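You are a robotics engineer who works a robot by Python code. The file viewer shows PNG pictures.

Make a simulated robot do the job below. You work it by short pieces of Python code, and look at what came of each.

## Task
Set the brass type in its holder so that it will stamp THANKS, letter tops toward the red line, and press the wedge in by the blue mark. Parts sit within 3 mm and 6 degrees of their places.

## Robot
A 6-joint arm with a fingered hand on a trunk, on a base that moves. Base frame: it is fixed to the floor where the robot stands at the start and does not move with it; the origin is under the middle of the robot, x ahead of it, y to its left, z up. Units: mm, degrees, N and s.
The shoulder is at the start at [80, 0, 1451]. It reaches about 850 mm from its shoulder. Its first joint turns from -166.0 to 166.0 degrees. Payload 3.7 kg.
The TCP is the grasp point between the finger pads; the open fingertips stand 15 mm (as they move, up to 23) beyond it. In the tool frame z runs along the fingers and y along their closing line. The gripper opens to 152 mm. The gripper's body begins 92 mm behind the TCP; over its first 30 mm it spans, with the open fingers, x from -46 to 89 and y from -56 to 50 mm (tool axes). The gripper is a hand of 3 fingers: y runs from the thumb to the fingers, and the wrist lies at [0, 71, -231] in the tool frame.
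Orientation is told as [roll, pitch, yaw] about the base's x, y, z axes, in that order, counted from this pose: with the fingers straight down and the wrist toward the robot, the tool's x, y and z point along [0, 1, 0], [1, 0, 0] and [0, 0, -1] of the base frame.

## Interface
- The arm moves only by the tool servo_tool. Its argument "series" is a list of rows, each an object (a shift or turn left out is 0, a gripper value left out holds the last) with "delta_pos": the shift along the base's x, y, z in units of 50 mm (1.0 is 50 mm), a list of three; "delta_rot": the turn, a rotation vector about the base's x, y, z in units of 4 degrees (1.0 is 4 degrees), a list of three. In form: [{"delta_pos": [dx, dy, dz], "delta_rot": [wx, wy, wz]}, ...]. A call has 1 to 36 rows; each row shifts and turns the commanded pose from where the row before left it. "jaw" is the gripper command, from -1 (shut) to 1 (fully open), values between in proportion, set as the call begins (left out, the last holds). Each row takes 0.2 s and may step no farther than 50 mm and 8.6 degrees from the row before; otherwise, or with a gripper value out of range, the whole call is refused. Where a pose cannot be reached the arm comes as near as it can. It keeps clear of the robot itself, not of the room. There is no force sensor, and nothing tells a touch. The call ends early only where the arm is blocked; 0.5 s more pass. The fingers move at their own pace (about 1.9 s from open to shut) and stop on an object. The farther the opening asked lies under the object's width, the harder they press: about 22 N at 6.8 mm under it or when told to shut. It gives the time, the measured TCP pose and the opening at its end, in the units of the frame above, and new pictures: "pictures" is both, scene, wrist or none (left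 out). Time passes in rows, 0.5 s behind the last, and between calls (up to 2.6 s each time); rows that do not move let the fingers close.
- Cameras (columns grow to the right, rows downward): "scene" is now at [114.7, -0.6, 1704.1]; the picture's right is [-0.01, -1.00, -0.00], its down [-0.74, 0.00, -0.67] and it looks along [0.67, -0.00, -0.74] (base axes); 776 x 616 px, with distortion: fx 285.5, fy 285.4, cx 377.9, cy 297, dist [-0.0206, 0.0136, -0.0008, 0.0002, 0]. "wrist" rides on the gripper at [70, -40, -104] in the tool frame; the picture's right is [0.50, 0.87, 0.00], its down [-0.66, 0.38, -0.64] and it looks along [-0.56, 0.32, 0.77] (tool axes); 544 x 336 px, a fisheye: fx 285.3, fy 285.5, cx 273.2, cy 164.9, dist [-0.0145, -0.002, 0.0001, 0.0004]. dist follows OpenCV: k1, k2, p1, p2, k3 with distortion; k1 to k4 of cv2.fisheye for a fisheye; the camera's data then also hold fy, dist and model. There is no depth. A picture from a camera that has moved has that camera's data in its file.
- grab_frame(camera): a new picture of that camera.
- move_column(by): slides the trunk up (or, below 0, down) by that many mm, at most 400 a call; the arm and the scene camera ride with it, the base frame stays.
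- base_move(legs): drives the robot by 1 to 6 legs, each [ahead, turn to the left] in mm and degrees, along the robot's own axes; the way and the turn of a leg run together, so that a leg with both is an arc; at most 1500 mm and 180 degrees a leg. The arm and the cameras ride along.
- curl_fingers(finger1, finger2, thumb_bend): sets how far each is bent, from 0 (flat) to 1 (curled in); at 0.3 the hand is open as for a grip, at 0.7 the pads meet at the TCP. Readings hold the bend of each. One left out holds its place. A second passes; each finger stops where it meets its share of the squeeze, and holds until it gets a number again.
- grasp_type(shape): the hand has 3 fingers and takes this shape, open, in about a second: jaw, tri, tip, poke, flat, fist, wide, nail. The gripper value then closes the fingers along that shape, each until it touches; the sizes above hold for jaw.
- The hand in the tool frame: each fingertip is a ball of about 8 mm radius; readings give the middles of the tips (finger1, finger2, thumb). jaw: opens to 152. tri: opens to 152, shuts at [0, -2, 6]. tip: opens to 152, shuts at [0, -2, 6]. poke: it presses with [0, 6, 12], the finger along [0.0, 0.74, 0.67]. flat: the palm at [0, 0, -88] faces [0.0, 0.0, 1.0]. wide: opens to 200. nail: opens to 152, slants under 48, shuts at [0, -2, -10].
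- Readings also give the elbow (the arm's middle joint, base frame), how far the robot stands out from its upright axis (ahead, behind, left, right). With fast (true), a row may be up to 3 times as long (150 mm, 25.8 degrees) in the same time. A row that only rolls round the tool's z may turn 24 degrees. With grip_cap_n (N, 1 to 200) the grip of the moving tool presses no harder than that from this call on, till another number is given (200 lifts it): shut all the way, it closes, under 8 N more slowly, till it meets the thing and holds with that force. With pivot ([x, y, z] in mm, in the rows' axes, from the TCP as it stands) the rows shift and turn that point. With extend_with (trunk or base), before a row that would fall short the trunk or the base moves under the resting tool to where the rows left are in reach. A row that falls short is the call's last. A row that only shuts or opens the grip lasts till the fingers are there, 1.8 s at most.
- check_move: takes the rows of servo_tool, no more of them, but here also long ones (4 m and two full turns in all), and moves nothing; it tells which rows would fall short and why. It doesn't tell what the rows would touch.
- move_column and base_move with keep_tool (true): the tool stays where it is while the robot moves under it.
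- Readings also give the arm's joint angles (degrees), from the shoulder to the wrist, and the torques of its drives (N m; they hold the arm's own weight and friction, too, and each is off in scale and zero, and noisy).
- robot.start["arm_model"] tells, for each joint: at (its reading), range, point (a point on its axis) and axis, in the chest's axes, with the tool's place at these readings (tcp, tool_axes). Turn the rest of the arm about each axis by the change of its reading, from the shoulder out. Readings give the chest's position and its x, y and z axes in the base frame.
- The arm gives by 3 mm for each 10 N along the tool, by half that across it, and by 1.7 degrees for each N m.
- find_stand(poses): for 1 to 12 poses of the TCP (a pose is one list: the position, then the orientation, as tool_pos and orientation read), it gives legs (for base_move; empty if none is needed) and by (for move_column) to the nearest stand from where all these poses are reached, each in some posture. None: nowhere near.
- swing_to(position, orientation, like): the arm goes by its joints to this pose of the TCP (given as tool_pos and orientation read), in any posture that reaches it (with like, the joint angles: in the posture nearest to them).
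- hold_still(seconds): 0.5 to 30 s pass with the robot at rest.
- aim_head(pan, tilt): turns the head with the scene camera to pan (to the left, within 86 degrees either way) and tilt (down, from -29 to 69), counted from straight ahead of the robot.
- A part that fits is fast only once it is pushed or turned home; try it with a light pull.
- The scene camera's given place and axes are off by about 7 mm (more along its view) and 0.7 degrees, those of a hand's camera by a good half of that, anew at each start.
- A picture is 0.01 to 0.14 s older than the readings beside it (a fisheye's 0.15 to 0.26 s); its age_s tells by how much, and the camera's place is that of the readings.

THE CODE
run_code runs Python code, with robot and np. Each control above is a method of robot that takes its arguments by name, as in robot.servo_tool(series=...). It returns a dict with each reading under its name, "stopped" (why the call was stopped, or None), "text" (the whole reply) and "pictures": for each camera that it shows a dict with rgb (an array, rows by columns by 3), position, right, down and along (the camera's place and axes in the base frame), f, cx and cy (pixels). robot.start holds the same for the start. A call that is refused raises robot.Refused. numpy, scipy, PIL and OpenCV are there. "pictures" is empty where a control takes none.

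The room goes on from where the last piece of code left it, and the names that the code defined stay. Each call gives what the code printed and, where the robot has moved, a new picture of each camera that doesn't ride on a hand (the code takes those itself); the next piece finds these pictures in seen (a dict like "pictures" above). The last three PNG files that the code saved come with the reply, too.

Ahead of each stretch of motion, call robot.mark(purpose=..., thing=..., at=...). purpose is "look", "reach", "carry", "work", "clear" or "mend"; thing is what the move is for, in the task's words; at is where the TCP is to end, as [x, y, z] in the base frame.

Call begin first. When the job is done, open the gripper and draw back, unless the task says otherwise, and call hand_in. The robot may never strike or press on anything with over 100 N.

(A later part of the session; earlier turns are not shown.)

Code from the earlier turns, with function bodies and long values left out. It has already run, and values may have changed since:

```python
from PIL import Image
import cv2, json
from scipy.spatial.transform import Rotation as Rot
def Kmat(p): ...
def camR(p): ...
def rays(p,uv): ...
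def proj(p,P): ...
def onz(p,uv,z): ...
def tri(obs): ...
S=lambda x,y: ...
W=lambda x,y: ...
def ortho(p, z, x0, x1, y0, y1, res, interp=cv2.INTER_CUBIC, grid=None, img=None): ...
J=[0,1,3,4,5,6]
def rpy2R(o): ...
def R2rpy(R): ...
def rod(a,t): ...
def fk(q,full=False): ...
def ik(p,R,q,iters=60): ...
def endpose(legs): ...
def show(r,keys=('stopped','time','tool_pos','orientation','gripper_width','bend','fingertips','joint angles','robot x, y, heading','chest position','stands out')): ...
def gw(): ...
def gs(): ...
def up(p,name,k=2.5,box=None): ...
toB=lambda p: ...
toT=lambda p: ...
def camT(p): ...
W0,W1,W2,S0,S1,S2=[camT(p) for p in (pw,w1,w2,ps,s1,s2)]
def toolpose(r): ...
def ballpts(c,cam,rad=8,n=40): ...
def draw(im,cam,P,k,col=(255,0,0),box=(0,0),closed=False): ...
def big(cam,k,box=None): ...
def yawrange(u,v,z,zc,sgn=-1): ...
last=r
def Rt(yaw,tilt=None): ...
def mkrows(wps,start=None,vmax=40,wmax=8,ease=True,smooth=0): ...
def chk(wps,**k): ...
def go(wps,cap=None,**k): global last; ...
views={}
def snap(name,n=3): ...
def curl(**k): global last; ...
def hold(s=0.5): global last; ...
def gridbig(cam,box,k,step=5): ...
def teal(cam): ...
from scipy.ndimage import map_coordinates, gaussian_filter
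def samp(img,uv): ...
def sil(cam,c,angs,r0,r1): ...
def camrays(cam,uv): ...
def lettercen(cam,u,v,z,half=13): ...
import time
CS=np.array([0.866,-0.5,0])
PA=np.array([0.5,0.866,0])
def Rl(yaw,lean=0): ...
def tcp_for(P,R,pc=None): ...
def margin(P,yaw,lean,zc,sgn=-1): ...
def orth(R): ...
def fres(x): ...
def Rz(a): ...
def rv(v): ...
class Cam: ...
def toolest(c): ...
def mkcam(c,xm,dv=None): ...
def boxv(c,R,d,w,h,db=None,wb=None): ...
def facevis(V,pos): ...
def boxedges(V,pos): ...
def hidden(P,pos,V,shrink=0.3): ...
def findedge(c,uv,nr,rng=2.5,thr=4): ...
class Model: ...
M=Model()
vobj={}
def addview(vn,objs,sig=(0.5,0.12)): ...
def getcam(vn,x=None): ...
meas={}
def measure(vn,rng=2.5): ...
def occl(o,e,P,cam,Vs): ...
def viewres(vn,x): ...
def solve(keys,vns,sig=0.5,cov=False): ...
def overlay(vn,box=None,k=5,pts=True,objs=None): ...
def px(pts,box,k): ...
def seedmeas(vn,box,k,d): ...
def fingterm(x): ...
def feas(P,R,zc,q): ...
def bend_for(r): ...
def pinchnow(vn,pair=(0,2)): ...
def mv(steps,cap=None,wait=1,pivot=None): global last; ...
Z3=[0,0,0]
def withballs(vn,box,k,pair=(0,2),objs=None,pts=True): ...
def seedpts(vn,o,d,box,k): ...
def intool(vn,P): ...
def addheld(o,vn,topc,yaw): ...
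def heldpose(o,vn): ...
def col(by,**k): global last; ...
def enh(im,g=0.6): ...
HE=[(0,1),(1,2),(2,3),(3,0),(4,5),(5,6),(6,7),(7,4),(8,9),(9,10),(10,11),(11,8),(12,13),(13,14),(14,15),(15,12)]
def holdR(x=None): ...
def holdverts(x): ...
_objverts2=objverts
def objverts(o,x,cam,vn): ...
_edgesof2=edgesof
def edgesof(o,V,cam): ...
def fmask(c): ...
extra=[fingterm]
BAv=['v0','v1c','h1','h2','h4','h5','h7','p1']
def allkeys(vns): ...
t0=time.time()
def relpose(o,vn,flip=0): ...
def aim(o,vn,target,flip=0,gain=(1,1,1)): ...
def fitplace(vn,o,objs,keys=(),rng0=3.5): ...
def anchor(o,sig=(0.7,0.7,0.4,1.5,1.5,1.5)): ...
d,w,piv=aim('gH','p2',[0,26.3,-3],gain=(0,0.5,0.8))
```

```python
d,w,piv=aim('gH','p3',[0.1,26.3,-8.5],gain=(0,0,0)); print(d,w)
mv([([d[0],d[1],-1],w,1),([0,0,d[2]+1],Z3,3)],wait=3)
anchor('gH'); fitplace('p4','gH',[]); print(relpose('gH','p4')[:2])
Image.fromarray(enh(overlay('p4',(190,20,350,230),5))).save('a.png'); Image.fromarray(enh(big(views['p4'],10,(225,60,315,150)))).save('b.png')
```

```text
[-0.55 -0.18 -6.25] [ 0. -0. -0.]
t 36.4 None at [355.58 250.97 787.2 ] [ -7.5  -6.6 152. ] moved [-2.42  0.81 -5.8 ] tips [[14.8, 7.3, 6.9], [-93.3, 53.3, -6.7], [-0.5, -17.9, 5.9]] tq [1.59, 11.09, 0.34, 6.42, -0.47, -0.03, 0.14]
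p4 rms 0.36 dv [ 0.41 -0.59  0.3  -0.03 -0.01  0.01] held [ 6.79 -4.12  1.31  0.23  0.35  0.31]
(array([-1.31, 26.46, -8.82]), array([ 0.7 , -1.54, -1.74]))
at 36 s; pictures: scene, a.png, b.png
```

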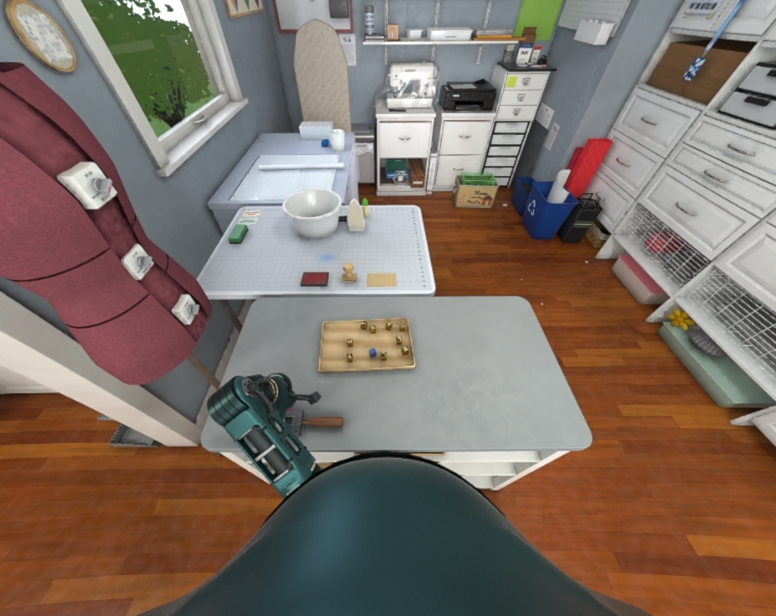

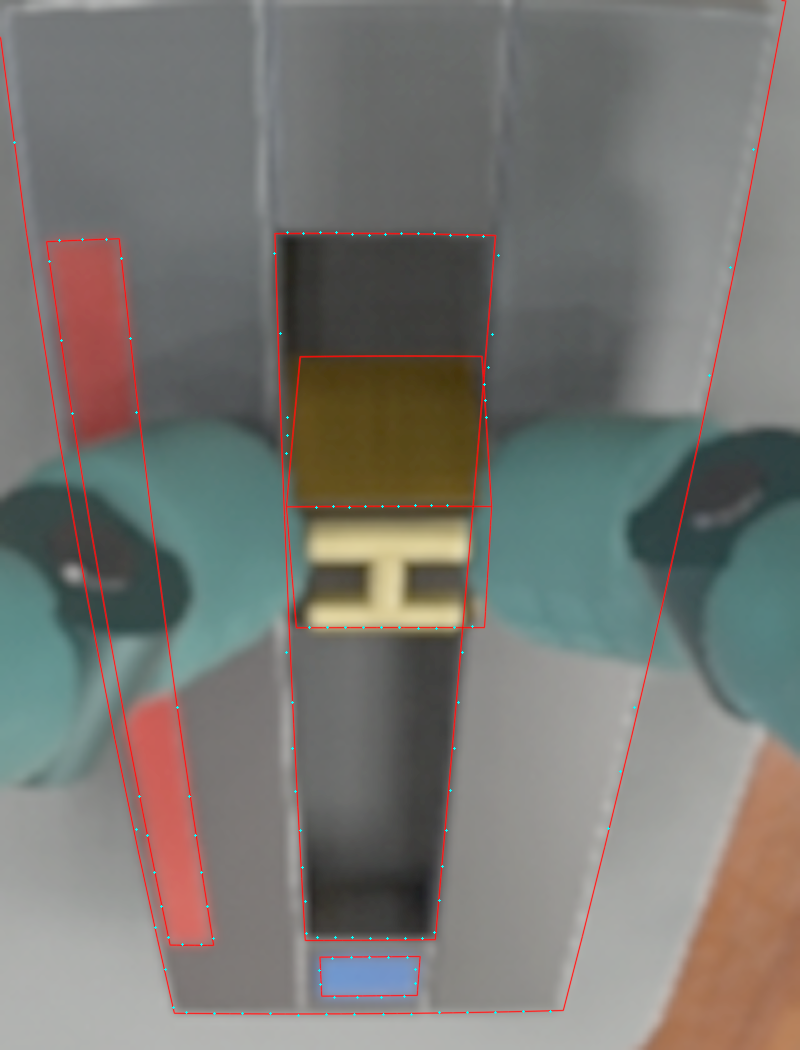

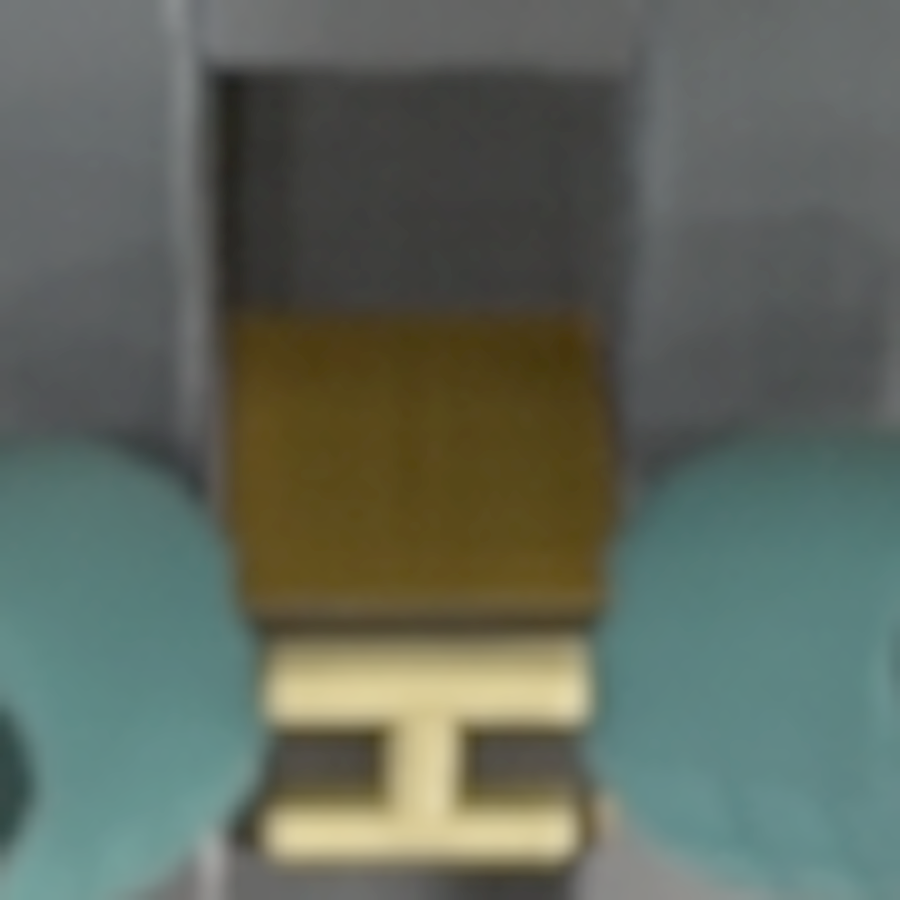

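```python
robot.mark(purpose='clear',thing='type H',at=toB([357,250,822]).tolist())
curl(finger1=0.62,thumb_bend=0.62)
mv([([0,0,10],Z3,1),([1,0,22],Z3,1)],wait=3)
M.add('zs',9.5,3); M.add('sH',[0,26.4,0],[1,3,2])
V=snap('p5'); addview('p5',['hold','sH']); extra[:]=[]
for it in range(4):
    measure('p5',3.5 if it<2 else 1.5); solve(['dv_p5']+(['sH','zs'] if it else []),['p5'],cov=it==3)
Image.fromarray(enh(overlay('p5',(190,0,350,210),5))).save('a.png'); Image.fromarray(enh(big(views['p5'],10,(225,20,315,110)))).save('b.png')
```

```text
t 37.3 None bend [0.62, 0.1, 0.61] tips [[19.8, 12.0, 6.4], [-93.3, 53.3, -6.7], [0.6, -25.1, 6.7]] w 26.5 at [355.27 250.95 787.3 ] [ -7.5  -6.6 152. ]
t 38.4 None at [356.5  251.37 819.5 ] [ -7.5  -6.6 152. ] moved [ 1.23  0.42 32.2 ] tips [[19.8, 12.0, 6.4], [-93.3, 53.3, -6.7], [0.6, -25.1, 6.7]] tq [1.85, 12.21, 0.78, 5.86, -0.56, 0.08, 0.13]
dv_p5 [ 0.46  0.29  0.7   0.11 -0.04 -0.03] +- [0.11 0.12 0.21 0.08 0.11 0.06]
sH [ 0.34 26.02  0.08] +- [0.11 0.53 0.76]
zs [8.26] +- [0.84]
rms {'p5': 0.35}
at 38 s; pictures: scene, a.png, b.png
```

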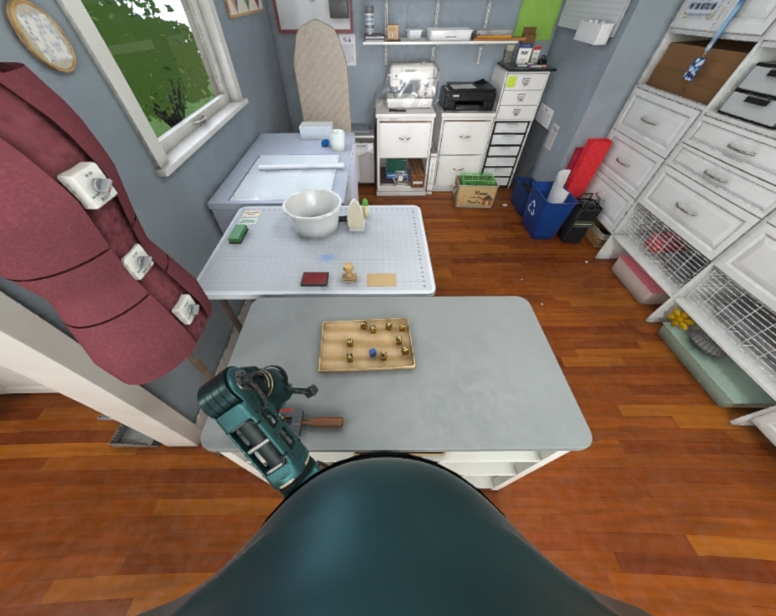

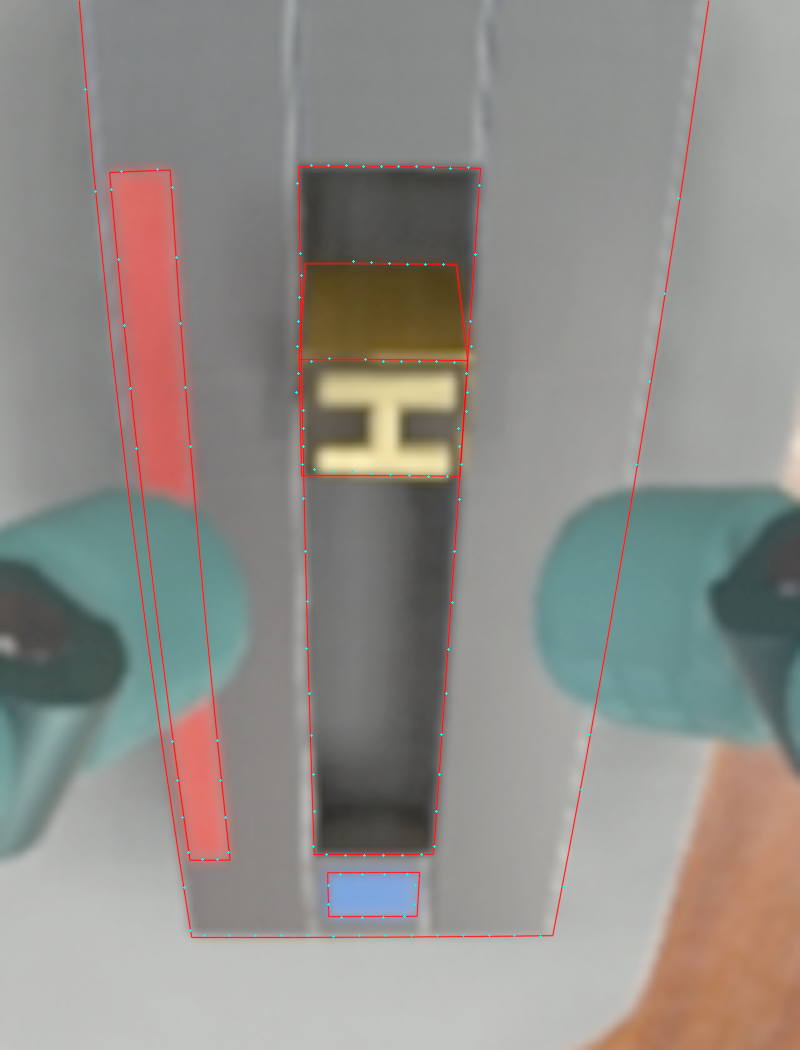

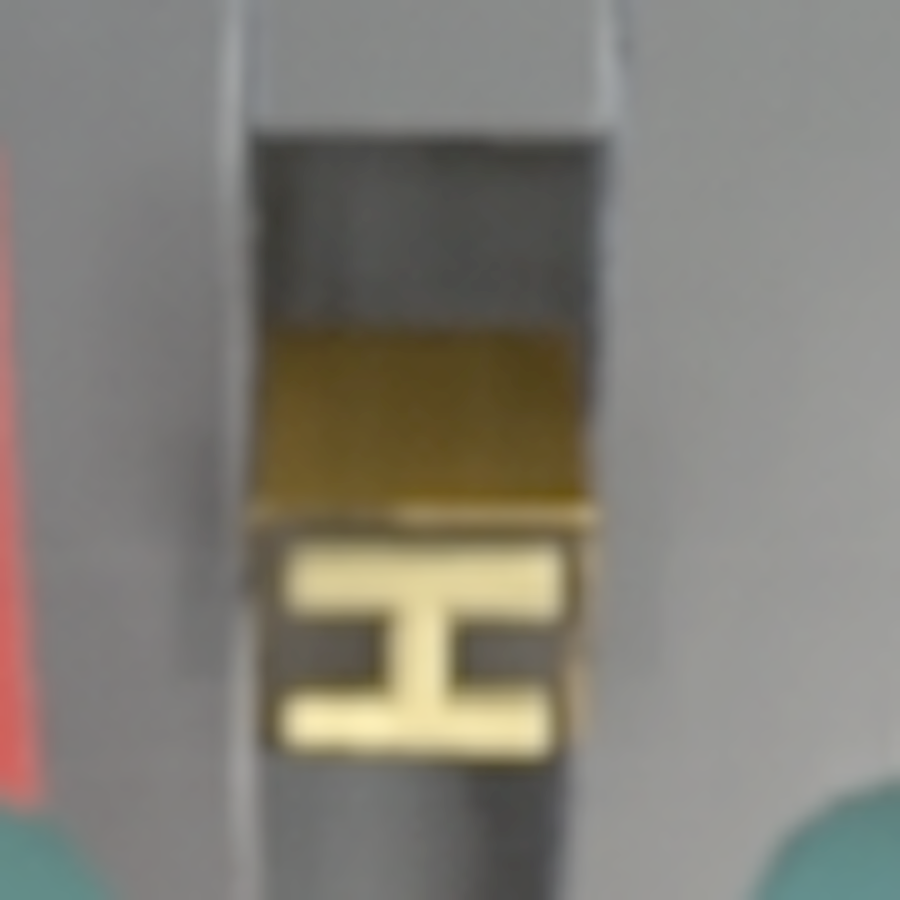

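```python
# the held H: back to one pose, from the views in which it hung free
M.x['gH'][:]=[6.5,-4.4,1.6,1.2,-0.8,1.8]; M.prior['gH']=(M.x['gH'].copy(),np.array([2,2,2,6,6,6.]))
vobj['p4']=['hold','gH']; measure('p4',1.5); meas['p4']=[m for m in meas['p4'] if m[0]=='hold']; vobj['p4']=['hold']
BAv=['v0','v1c','h1','h2','h5','h7','p1','p2','p3','p4','p5']
for vn in ('p1','p2','p3','p5','h7'): measure(vn,1.5)
extra[:]=[fingterm]; solve(allkeys(BAv),BAv); extra[:]=[]
for k in('mount','dims','ztray','hold','hd','gH','sH','zs'): print(k,M.x[k])
for vn in('p1','p2','p3','p4','p5'):
    cam=getcam(vn); print(vn,'fit',cam.tp,R2rpy(cam.tR),'reading',views[vn]['tool'][0],'bottom',relpose('gH',vn)[0])
for k in('mount','hold','hd','dims','ztray'): M.prior[k]=(M.prior[k][0],M.prior[k][1])
```

```text
mount [-0.19  2.37  1.94 -0.29 -0.61 -0.2 ]
dims [17.34 15.06 21.44]
ztray [770.03]
hold [357.21 216.09 771.38  -0.12]
hd [110.54   9.16  22.07  28.29   0.   111.81 115.33 126.88   7.01  29.83 -22.82 132.66]
gH [ 6.71 -4.58  1.14  0.81 -0.62  1.61]
sH [ 0.35 25.89  0.07]
zs [8.48]
p1 fit [368.1  251.62 825.44] [ -8.97  -5.01 153.14] reading [367.6  251.12 825.6 ] bottom [12.28 27.99 30.07]
p2 fit [356.4  249.83 800.42] [ -7.67  -6.1  152.49] reading [355.64 249.58 800.3 ] bottom [-0.14 25.89  5.1 ]
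p3 fit [357.57 250.3  793.27] [ -7.47  -6.62 152.  ] reading [358.   250.16 793.  ] bottom [ 0.74 26.39 -2.07]
p4 fit [356.19 250.51 786.56] [ -7.48  -6.56 152.03] reading [355.58 250.97 787.2 ] bottom [-0.61 26.58 -8.77]
p5 fit [357.1  251.71 818.54] [ -7.6   -6.61 152.01] reading [356.5  251.37 819.5 ] bottom [ 0.29 27.84 23.2 ]
at 38 s; pictures: none, as the robot has not moved
```

```python
PC=8.6*CS+np.array([0,0,6.3])+0.0*PA
PC=9.3*CS+np.array([0,0,6.3])
ZT=M.x['ztray'][0]
a=M.x['tK']; RK=Rl(a[2]-30,10)
wp=[(tcp_for([400,210,835],RK),Rl(153,10)),(tcp_for([615,35,820],RK),RK),(tcp_for([a[0],a[1],ZT+24],RK),RK,25),(tcp_for([a[0],a[1],ZT+17],RK),RK,10)]
chk(wp)
robot.mark(purpose='reach',thing='type K',at=toB(tcp_for([a[0],a[1],ZT-4],RK)).tolist())
go(wp,vmax=45); hold(0.6)
def fitpick(vn,objs,keys,rng0=4):
    V=snap(vn); addview(vn,objs)
    for it in range(5):
        measure(vn,rng0 if it<3 else 1.5); solve(['dv_'+vn]+(list(keys) if it>=2 else []),[vn]+([] if it<2 else [v for v in BAv if any(k in vobj[v] for k in keys)]))
    print(vn,'rms',np.std(viewres(vn,M.x)).round(2),'dv',M.x['dv_'+vn],[(k,M.x[k]) for k in keys])
fitpick('k1',['tK','tA','tT2','tF','tS','tJ','wedge','tE','tN'],['tK','tA','tT2'])
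Image.fromarray(withballs('k1',(0,0,544,240),2.6)).save('a.png')
```

```text
12 rows: every row is in reach
fingertips at the last pose, as now bent (base frame): [[846.0, -329.0, 787.0], [896.0, -224.0, 820.0], [885.0, -341.0, 787.0]]
t 41.0 at [639.21  22.53 794.1 ] [ -8.7  -4.8 157.9] err [ 0.23 -0.16 -0.75] [-0.05 -0.17 -0.17] q [-0.9, 37.8, 0.0, 67.8, -7.4, -70.4, -153.0]
t 41.6 bend [0.62, 0.1, 0.62] tips [[19.8, 12.0, 6.4], [-93.3, 53.3, -6.7], [0.6, -25.1, 6.7]] at [639.05  22.9  794.2 ] [ -8.7  -4.9 157.9]
k1 rms 0.43 dv [ 0.12  0.85 -0.39  0.16  0.05  0.03] [('tK', array([639.92,  14.69, 187.67])), ('tA', array([651.95, -34.85, 152.8 ])), ('tT2', array([654.36,  45.05,  71.49]))]
at 42 s; pictures: scene, a.png
```

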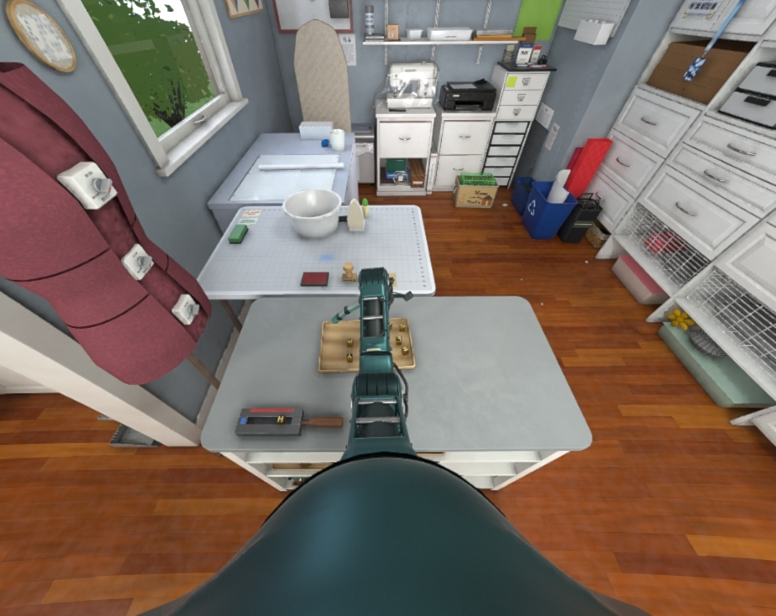

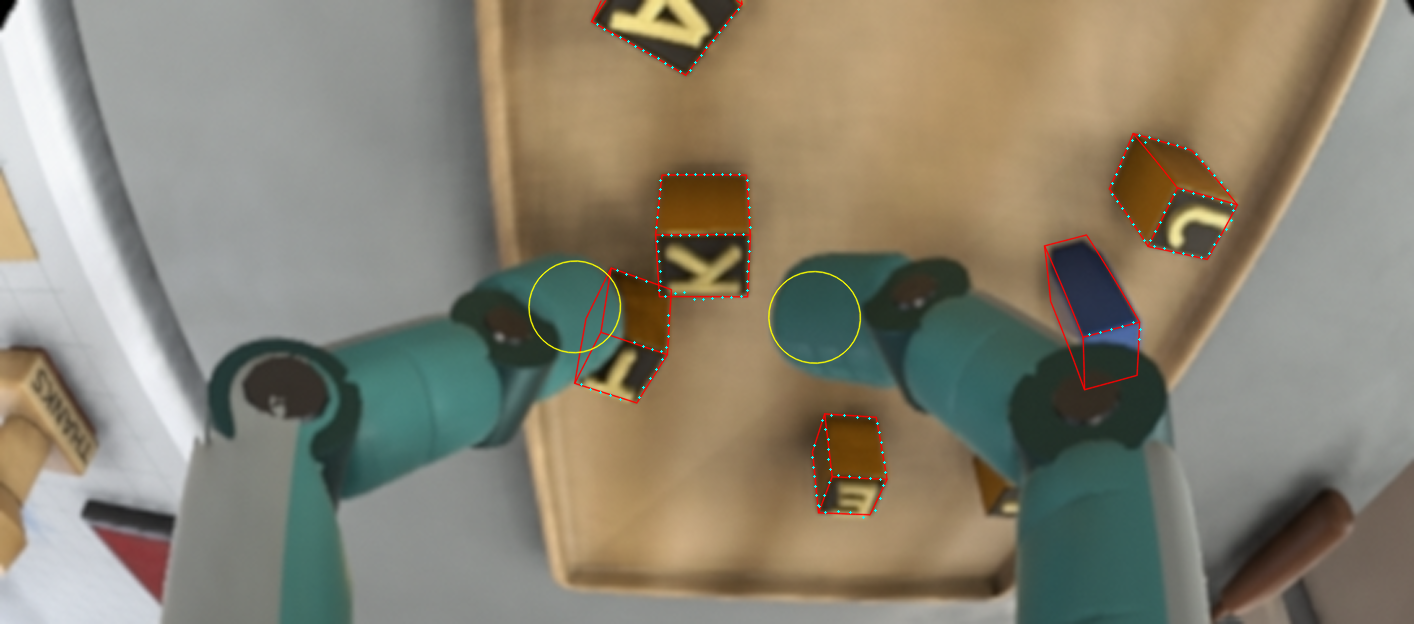

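```python
def gripdelta(vn,o,off,depth=4.0,pc=None,pa=PA,ztop=None):
    pc=PC if pc is None else pc
    cam=getcam(vn); a=M.x[o]; d=np.array([a[0],a[1],(ZT if ztop is None else ztop)-depth])-(cam.tp+cam.tR@pc); ax=cam.tR@pa
    dy=(a[2]-np.degrees(np.arctan2(ax[1],ax[0]))+90)%180-90
    print('to go',d,'along pinch',(d@ax).round(2),'yaw',dy.round(2)); return d,dy,cam.tR@pc
d,dy,piv=gripdelta('k1','tK',0)
mv([([d[0],d[1],-10],[0,0,dy],1),([0,0,d[2]+10],Z3,2)],pivot=piv,wait=3)
fitpick('k2',['tK','tA','tT2','tJ','tE'],[])
d,dy,piv=gripdelta('k2','tK',0)
Image.fromarray(withballs('k2',(130,0,410,180),5)).save('a.png')
```

```text
to go [ -0.67  -0.52 -20.06] along pinch 0.75 yaw 0.14
t 42.8 None at [639.32  21.27 775.8 ] [ -8.7  -4.7 158.4] moved [  0.26  -1.63 -18.4 ] tips [[19.8, 12.0, 6.4], [-93.3, 53.3, -6.7], [0.6, -25.1, 6.7]] tq [1.69, 20.87, 0.46, 7.51, -0.18, 0.22, 0.19]
k2 rms 0.46 dv [-0.79  0.77  0.01  0.17 -0.02 -0.02] []
to go [-0.07  0.25 -0.06] along pinch 0.03 yaw -0.33
at 43 s; pictures: scene, a.png
```

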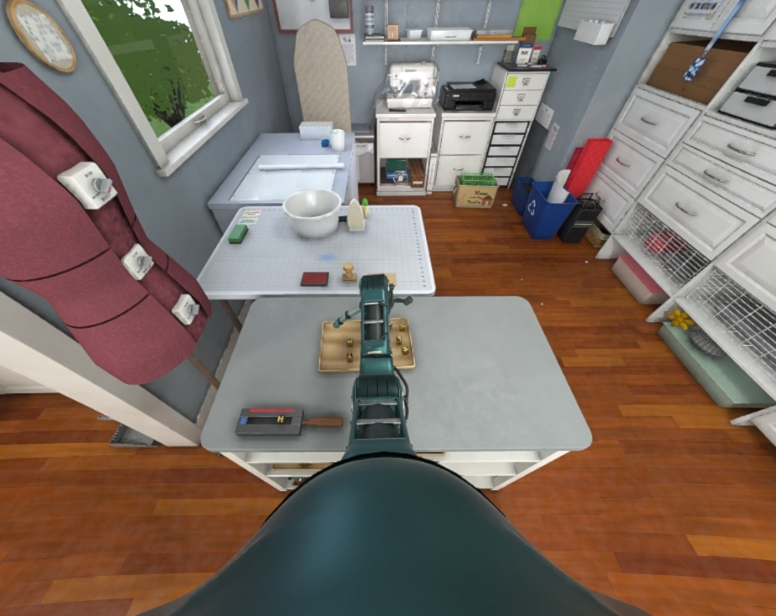

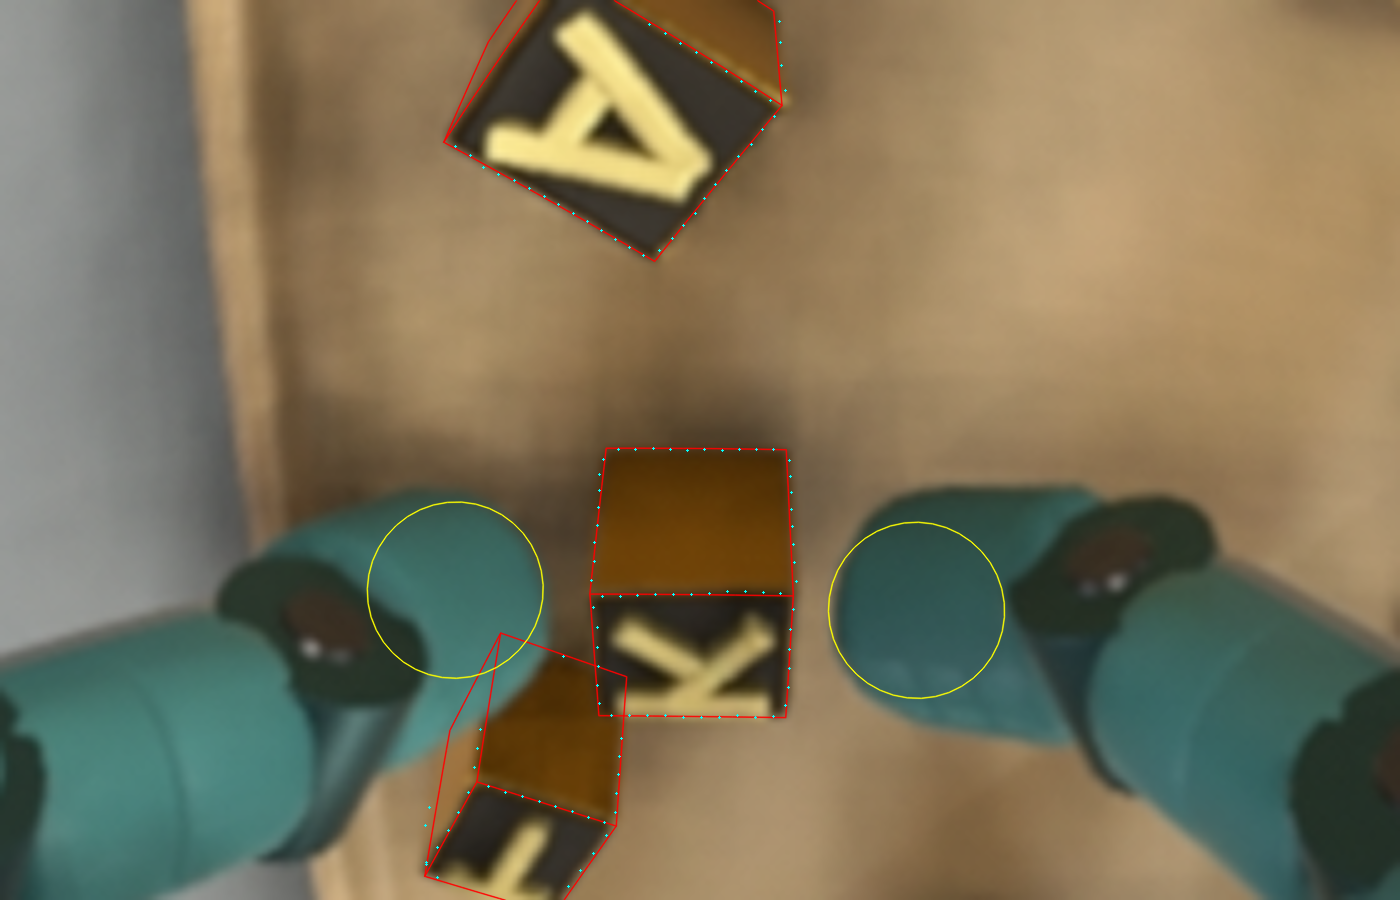

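```python
curl(finger1=0.66,thumb_bend=0.65)
robot.mark(purpose='carry',thing='type K',at=toB([357,283,790]).tolist())
mv([([0,0,0],Z3,1),([0,0,8],Z3,1),([0,0,24],Z3,2)],wait=3)
a=M.x['tK']; cam=getcam('k2'); addheld('gK','k2',np.array([a[0],a[1],ZT])-cam.tR@(PA*0.9+CS*1.2),a[2])
def fitheld(vn,o,objs):
    V=snap(vn); addview(vn,list(objs))
    for it in range(3): measure(vn,3.5 if it<2 else 1.5); solve(['dv_'+vn],[vn])
    vobj[vn].append(o)
    for it in range(4): measure(vn,3 if it<2 else 1.5); solve([o],[vn],cov=it==3)
    P,R=heldpose(o,vn); print(P,Rot.from_matrix(R).as_euler('xyz',degrees=True))
fitheld('k3','gK',['tT2','tJ','tE'])
Image.fromarray(withballs('k3',(130,0,410,180),5)).save('a.png')
def curq(): return np.array(last['joint angles'])[J]
def simpath(pp,RR,zc,q):
    out=[]
    for p,R in zip(pp,RR):
        q,e=ik(p-[0,0,zc],R,q,60); out.append(np.r_[q,e])
    return np.array(out)
def turnpath(P0,P1,y0,y1,l0,l1,tilt,n=12,mid=None,pc=None):
    wps=[]
    for s in np.linspace(0,1,n+1)[1:]:
        P=(1-s)*np.array(P0)+s*np.array(P1)
        if mid is not None: P=P+4*s*(1-s)*np.array(mid)
        R=Rl(y0+(y1-y0)*s,l0+(l1-l0)*s); R=R@rv([-tilt*np.sin(np.pi*s)**2*(-1)*(-1),0,0]).T.T
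        wps.append((tcp_for(P,R,pc),R))
    return wps
p_,R_=toolpose(last); P0=p_+R_@PC+[0,0,130]
for tilt in (-15,-8,0,15):
    wps=turnpath(P0,[357,292,812],158,-30.1,10,10,tilt)
    rows,pp,RR=mkrows(wps,start=(p_+[0,0,130],R_)); Q=simpath(pp,RR,1370,curq())
    print(tilt,len(rows),'max err',Q[:,6].max().round(2),'min elbow',Q[:,2].min().round(),'min j5',Q[:,4].min().round(),Q[-1].round())
```

```text
t 44.1 None bend [0.66, 0.1, 0.65] tips [[14.0, 8.3, 7.5], [-93.3, 53.3, -6.7], [-0.2, -18.6, 6.5]] w 15.4 at [639.32  21.27 775.8 ] [ -8.7  -4.7 158.4]
t 45.6 None at [637.66  22.09 806.2 ] [ -8.7  -4.7 158.4] moved [-1.65  0.81 30.4 ] tips [[14.7, 8.4, 6.7], [-93.3, 53.3, -6.7], [-0.3, -18.1, 6.4]] tq [1.67, 22.74, 0.43, 7.21, -0.23, 0.3, 0.17]
gK [ 5.72 -4.45  3.14 -2.92  1.69  2.42] +- [0.31 0.23 0.51 1.17 0.73 1.12]
rms {'k3': 0.44}
[640.46  16.25 800.83] [   0.07   -3.82 -174.09]
-15 25 max err 80.81 min elbow 30.0 min j5 -115.0 [ -41.   26.   66.   32. -109.   80.    0.]
-8 25 max err 98.14 min elbow 53.0 min j5 -115.0 [ -41.   26.   66.   32. -109.   80.    0.]
0 25 max err 102.96 min elbow 63.0 min j5 -115.0 [ -41.   26.   66.   32. -109.   80.    0.]
15 25 max err 84.49 min elbow 65.0 min j5 -115.0 [ -41.   26.   66.   32. -109.   80.    0.]
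at 46 s; pictures: scene, a.png
```

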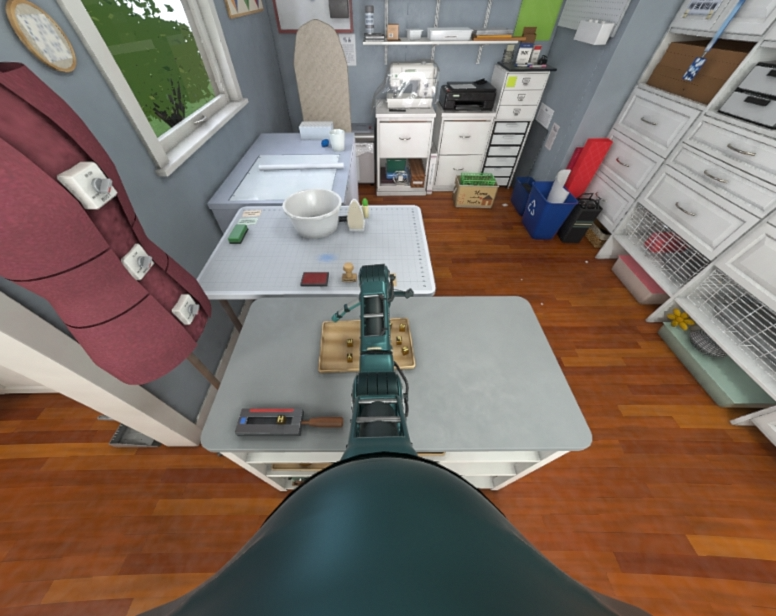

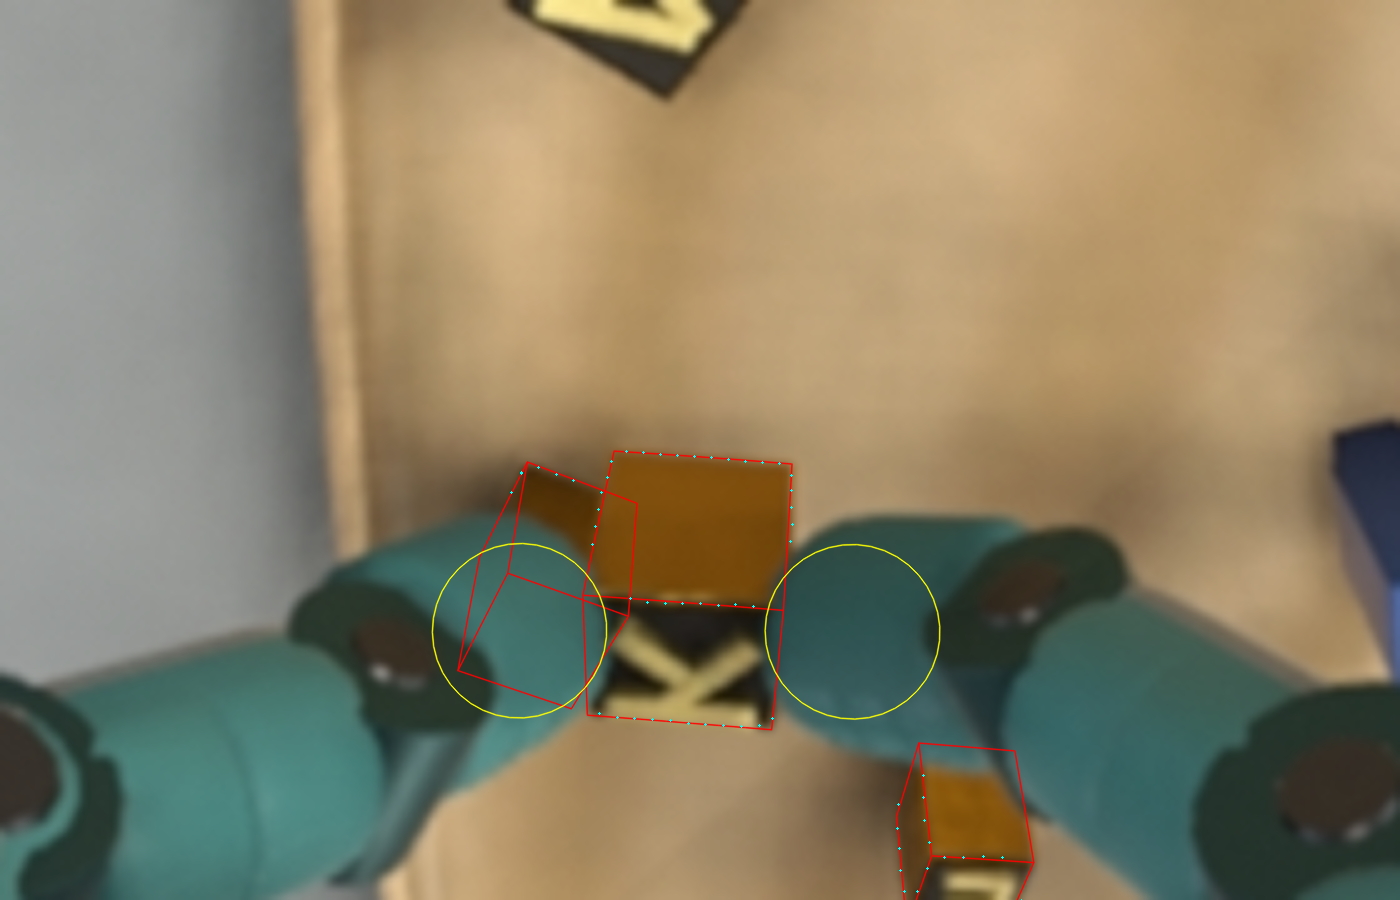

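```python
def turnpath(P0,P1,y0,y1,l0,l1,tilt,n=14,mid=(0,0,0),pc=None,pz=1.0,sc=0.6):
    wps=[]; P0=np.array(P0,float); P1=np.array(P1,float)
    for s in np.linspace(0,1,n+1)[1:]:
        P=(1-s)*P0+s*P1+4*s*(1-s)*np.array(mid); P[2]=P1[2]+(P0[2]-P1[2])*(1-s)**pz+4*s*(1-s)*mid[2]
        b=np.sin(np.pi*s**(np.log(0.5)/np.log(sc)))**2
        R=Rl(y0+(y1-y0)*s,l0+(l1-l0)*s)@rv([tilt*b,0,0])
        wps.append((tcp_for(P,R,pc),R))
    return wps
res=[]
for zc in (1380,1400):
  P0=p_+R_@PC+[0,0,zc-1240]
  for tilt in (-12,-18,-25):
    for pz in (2,3):
      for sc in (0.55,0.65):
        wps=turnpath(P0,[357,292,815],158,-30.1,10,10,tilt,pz=pz,sc=sc)
        pp=np.array([w[0] for w in wps]); RR=[w[1] for w in wps]; Q=simpath(pp,RR,zc,curq())
        print(zc,tilt,pz,sc,'err',Q[:,6].max().round(1),'elbow',Q[:,2].min().round(),'j5',Q[:,4].min().round())
```

```text
1380 -12 2 0.55 err 42.4 elbow 61.0 j5 -115.0
1380 -12 2 0.65 err 36.1 elbow 61.0 j5 -115.0
1380 -12 3 0.55 err 32.5 elbow 61.0 j5 -115.0
1380 -12 3 0.65 err 27.6 elbow 61.0 j5 -115.0
1380 -18 2 0.55 err 33.5 elbow 61.0 j5 -115.0
1380 -18 2 0.65 err 24.0 elbow 62.0 j5 -115.0
1380 -18 3 0.55 err 27.5 elbow 61.0 j5 -115.0
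1380 -18 3 0.65 err 18.4 elbow 62.0 j5 -115.0
1380 -25 2 0.55 err 26.3 elbow 62.0 j5 -115.0
1380 -25 2 0.65 err 11.3 elbow 63.0 j5 -115.0
1380 -25 3 0.55 err 20.5 elbow 61.0 j5 -115.0
1380 -25 3 0.65 err 8.7 elbow 63.0 j5 -115.0
1400 -12 2 0.55 err 17.2 elbow 55.0 j5 -115.0
1400 -12 2 0.65 err 11.9 elbow 56.0 j5 -115.0
1400 -12 3 0.55 err 5.9 elbow 54.0 j5 -115.0
1400 -12 3 0.65 err 1.3 elbow 55.0 j5 -115.0
1400 -18 2 0.55 err 8.1 elbow 55.0 j5 -115.0
1400 -18 2 0.65 err 0.0 elbow 56.0 j5 -115.0
1400 -18 3 0.55 err 1.2 elbow 55.0 j5 -115.0
1400 -18 3 0.65 err 0.0 elbow 56.0 j5 -114.0
1400 -25 2 0.55 err 2.0 elbow 56.0 j5 -115.0
1400 -25 2 0.65 err 0.0 elbow 57.0 j5 -113.0
1400 -25 3 0.55 err 0.0 elbow 56.0 j5 -114.0
1400 -25 3 0.65 err 0.0 elbow 57.0 j5 -112.0
at 46 s; pictures: none, as the robot has not moved
```

```python
for a_,b_ in [((220,351),(169,288)),((186,320),(110,230)),((158,274),(40,131)),((236,350),(197,290))]: print(tri([(S1,a_),(S2,b_)])[0])
for zc in (1390,1405):
  P0=p_+R_@PC+[0,0,zc-1240]
  for tilt in (-8,-14):
    for m in (0,25,45):
        wps=turnpath(P0,[357,292,812],158,-30.1,10,10,tilt,pz=2.5,sc=0.65,mid=(m*0.85,m*0.5,0))
        pp=np.array([w[0] for w in wps]); RR=[w[1] for w in wps]; Q=simpath(pp,RR,zc,curq())
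        print(zc,tilt,m,'err',Q[:,6].max().round(1),'elbow',Q[:,2].min().round(),'j5',Q[:,4].min().round())
```

```text
[604.67 510.5  908.2 ]
[ 597.76  531.   1080.82]
[ 594.82  506.31 1257.12]
[642.58 485.4  858.21]
1390 -8 0 err 20.8 elbow 57.0 j5 -115.0
1390 -8 25 err 1.9 elbow 52.0 j5 -115.0
1390 -8 45 err 0.0 elbow 47.0 j5 -112.0
1390 -14 0 err 10.1 elbow 58.0 j5 -115.0
1390 -14 25 err 0.0 elbow 55.0 j5 -114.0
1390 -14 45 err 0.0 elbow 52.0 j5 -112.0
1405 -8 0 err 1.0 elbow 52.0 j5 -115.0
1405 -8 25 err 0.0 elbow 47.0 j5 -112.0
1405 -8 45 err 0.0 elbow 41.0 j5 -108.0
1405 -14 0 err 0.0 elbow 53.0 j5 -113.0
1405 -14 25 err 0.0 elbow 50.0 j5 -111.0
1405 -14 45 err 0.0 elbow 46.0 j5 -108.0
at 46 s; pictures: none, as the robot has not moved
```

```python
col(160)
p_,R_=toolpose(last)
def Rfor(o,flip=0):
    a=M.x[o]; Rin=rv(a[3:6])@M.x['_R'+o].reshape(3,3); return holdR()[1]@Rz(flip)@Rin.T
def tcpfor_bottom(o,target,R,h=None):
    a=M.x[o]; p,Rh=holdR(); top=p+Rh@(np.array(target,float)+[0,0,M.x['dims'][2] if h is None else h]); return top-R@a[:3]
Re=Rfor('gK'); pe=tcpfor_bottom('gK',[0,76,14],Re); print(R2rpy(Re),pe)
wps=turnpath(p_+R_@PC,pe+Re@PC+[0,0,10],158.4,-29,10,10,-8,pz=2.5,sc=0.65,mid=(34,20,0))
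wps[-1]=(pe+[0,0,10],Re); wps.append((pe,Re,10))
rows,pp,RR=mkrows(wps); Q=simpath(pp,RR,1400,curq()); print(Q[:,6].max(),Q[:,4].min(),Q[:,2].min(),Q[-1])
chk(wps)
if Q[:,6].max()<0.5:
    go(wps); hold(0.6)
    anchor('gK',(1,1,0.7,3,3,3)); fitplace('k4','gK',['sH'],rng0=5); print(relpose('gK','k4')[:2])
    Image.fromarray(enh(overlay('k4',(170,0,370,230),5))).save('a.png')
```

```text
t 48.1 None at [639.96  22.31 965.7 ] chest [272.5, -94.0, 1399.4]
[-10.64  -1.43 -27.51] [358.9  285.61 811.07]
0.022133655227995923 -110.23404790455069 44.12041773444394 [ -39.46   32.76   44.35   31.91 -101.14   70.44    0.  ]
26 rows: every row is in reach
fingertips at the last pose, as now bent (base frame): [[729.0, 30.0, 802.0], [677.0, -70.0, 837.0], [701.0, 41.0, 804.0]]
t 53.5 at [359.59 287.07 812.2 ] [-10.9  -1.3 -27.7] err [0.69 1.46 1.13] [-0.17  0.24 -0.2 ] q [-39.5, 32.6, 0.0, 45.0, 32.1, -101.5, 71.1]
t 54.1 bend [0.65, 0.1, 0.66] tips [[13.7, 8.0, 7.0], [-93.3, 53.3, -6.7], [-0.3, -18.1, 6.4]] at [360.09 287.18 812.5 ] [-10.7  -1.4 -27.4]
k4 rms 0.42 dv [-1.39 -0.56  0.48  0.08  0.05  0.05] held [ 6.25 -4.09  2.58 -2.56  0.91  3.21]
(array([-0.11, 76.6 , 15.4 ]), array([ 0.47, -0.63,  0.76]))
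at 54 s; pictures: scene, a.png
```

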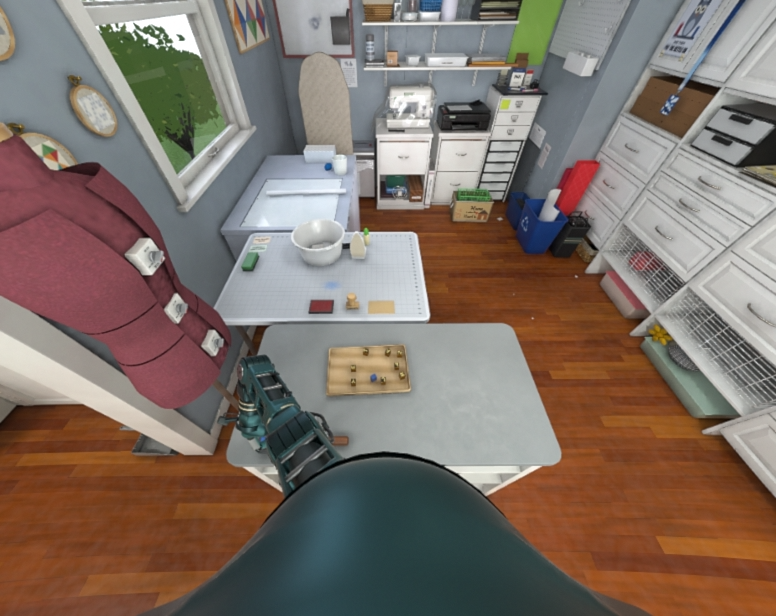

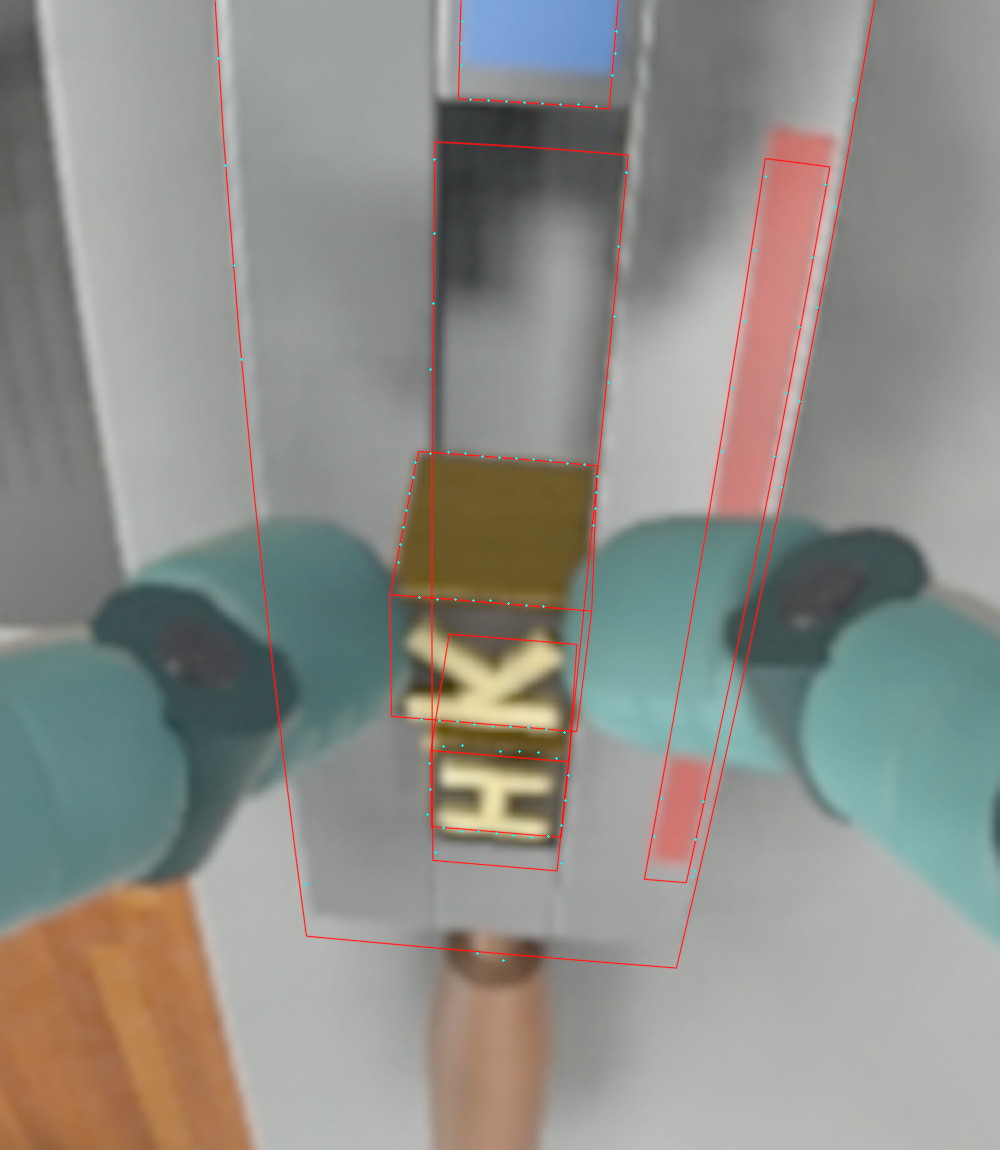

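```python
M.x['dv_k4'][1]-=4; M.prior['dv_k4']=(np.zeros(6),np.array([5,5,5,.12,.12,.12]))
vobj['k4']=['gK','hold']
for it in range(3): measure('k4',3 if it<2 else 1.5); solve(['dv_k4'],['k4'])
print(M.x['dv_k4']); vobj['k4']=['gK','hold','sH']; measure('k4',1.5)
M.prior['dv_k4']=(np.zeros(6),np.array([.6,.6,.6,.12,.12,.12]))
M.prior['gK']=(M.x['gK'].copy(),np.array([3,3,3,6,6,6.])); M.prior['gH']=(M.x['gH'].copy(),np.array([3,3,3,6,6,6.]))
BAv=['v0','v1c','h1','h2','h7','p1','p2','p3','p5','k1','k2','k4']
def fullBA(vns,cov=False):
    extra[:]=[fingterm]; solve(allkeys(vns),vns,sig=1.5); 
    for vn in vns: measure(vn,1.5)
    solve(allkeys(vns),vns,cov=cov); extra[:]=[]
t0=time.time(); fullBA(BAv,True); print(time.time()-t0)
print(relpose('gK','k4')[:2])
Image.fromarray(enh(overlay('k4',(170,0,370,230),5))).save('a.png')
```

```text
[-1.43 -3.76  1.29 -0.14  0.    0.03]
mount [-0.82  3.11  3.33 -0.2  -0.77 -0.07] +- [0.39 0.28 0.83 0.06 0.08 0.07]
fing [10.75  1.74  5.78  5.91  1.52] +- [0.28 0.5  0.97 0.45 1.02]
dims [17.42 15.12 21.37] +- [0.05 0.04 0.07]
ztray [768.74] +- [0.87]
hold [357.33 217.51 769.53  -0.29] +- [0.25 0.34 0.84 0.09]
hd [111.31   9.21  22.2   28.42   0.03 112.35 116.03 127.57   7.06  30.   -22.04 133.41] +- [0.34 0.04 0.08 0.09 0.11 0.36 0.35 0.41 0.09 0.09 0.1  0.4 ]
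dv_v0 [-0.62 -0.48 -0.36 -0.05  0.05  0.04] +- [0.32 0.33 0.34 0.09 0.1  0.07]
dv_v1c [ 0.57 -0.23 -0.02  0.02 -0.01 -0.07] +- [0.26 0.26 0.31 0.11 0.1  0.08]
dv_h1 [-0.28  0.    1.06 -0.06 -0.07  0.06] +- [0.24 0.22 0.21 0.08 0.08 0.06]
dv_h2 [ 0.55  0.26 -0.36  0.04 -0.06  0.05] +- [0.24 0.23 0.24 0.09 0.09 0.07]
dv_h7 [-0.23  0.16 -0.23  0.06 -0.01 -0.  ] +- [0.26 0.24 0.31 0.11 0.11 0.09]
dv_p1 [ 0.04 -0.08 -0.36 -0.06 -0.01  0.01] +- [0.25 0.26 0.3  0.09 0.11 0.08]
dv_p2 [ 0.33  0.08 -0.51 -0.11  0.01 -0.  ] +- [0.24 0.25 0.27 0.08 0.11 0.07]
dv_p3 [-0.13 -0.42  0.17 -0.01  0.02  0.01] +- [0.24 0.25 0.27 0.09 0.11 0.07]
dv_p5 [ 0.26  0.28  0.21  0.09 -0.01 -0.04] +- [0.25 0.26 0.29 0.09 0.11 0.07]
dv_k1 [ 0.46  0.32 -0.3   0.09  0.05 -0.01] +- [0.25 0.25 0.25 0.09 0.09 0.07]
dv_k2 [-0.38  0.21  0.11  0.07 -0.01 -0.09] +- [0.25 0.25 0.24 0.08 0.08 0.07]
dv_k4 [-0.79 -0.23  0.84 -0.07  0.01  0.03] +- [0.36 0.57 0.29 0.09 0.11 0.08]
tT [620.4  109.74  68.63] +- [0.28 0.49 0.82]
tE [590.75  87.35  92.28] +- [0.25 0.44 0.3 ]
tY [538.71  84.97 181.93] +- [0.26 0.44 0.31]
tH [530.53 123.51 -12.9 ] +- [0.26 0.47 0.38]
tK [640.15  15.66 187.72] +- [0.29 0.44 0.36]
tA [652.12 -34.01 152.17] +- [0.33 0.46 0.38]
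tJ [543.02 -15.13 183.33] +- [0.32 0.44 0.5 ]
tF [597.81 -62.8    1.03] +- [0.4  0.47 1.28]
tS [646.12 -76.11  84.25] +- [0.4  0.51 1.68]
tN [560.59 -79.18 108.95] +- [0.41 0.51 1.92]
wedge [550.99  17.39 120.58 776.96  17.47  13.38  18.5   11.    35.  ] +- [ 0.36  0.45  0.83  0.92  0.18  0.18  5.    5.   10.  ]
tT2 [655.11  46.07  70.97] +- [0.3  0.45 0.44]
gH [ 5.64 -4.1   2.56  1.06 -0.67  1.84] +- [0.37 0.26 0.88 0.59 0.39 0.56]
sH [ 0.39 25.57 -0.4 ] +- [0.1  0.13 0.71]
zs [9.14] +- [0.16]
gK [ 5.48 -3.66  3.53 -1.96  0.48  3.69] +- [0.47 0.3  0.97 0.92 0.62 1.03]
rms {'v0': 0.45, 'v1c': 0.34, 'h1': 0.44, 'h2': 0.4, 'h7': 0.39, 'p1': 0.23, 'p2': 0.28, 'p3': 0.25, 'p5': 0.33, 'k1': 0.41, 'k2': 0.42, 'k4': 0.4}
67.1749541759491
(array([-0.11, 74.37, 16.88]), array([ 0.73, -1.23,  1.21]))
at 54 s; pictures: a.png
```

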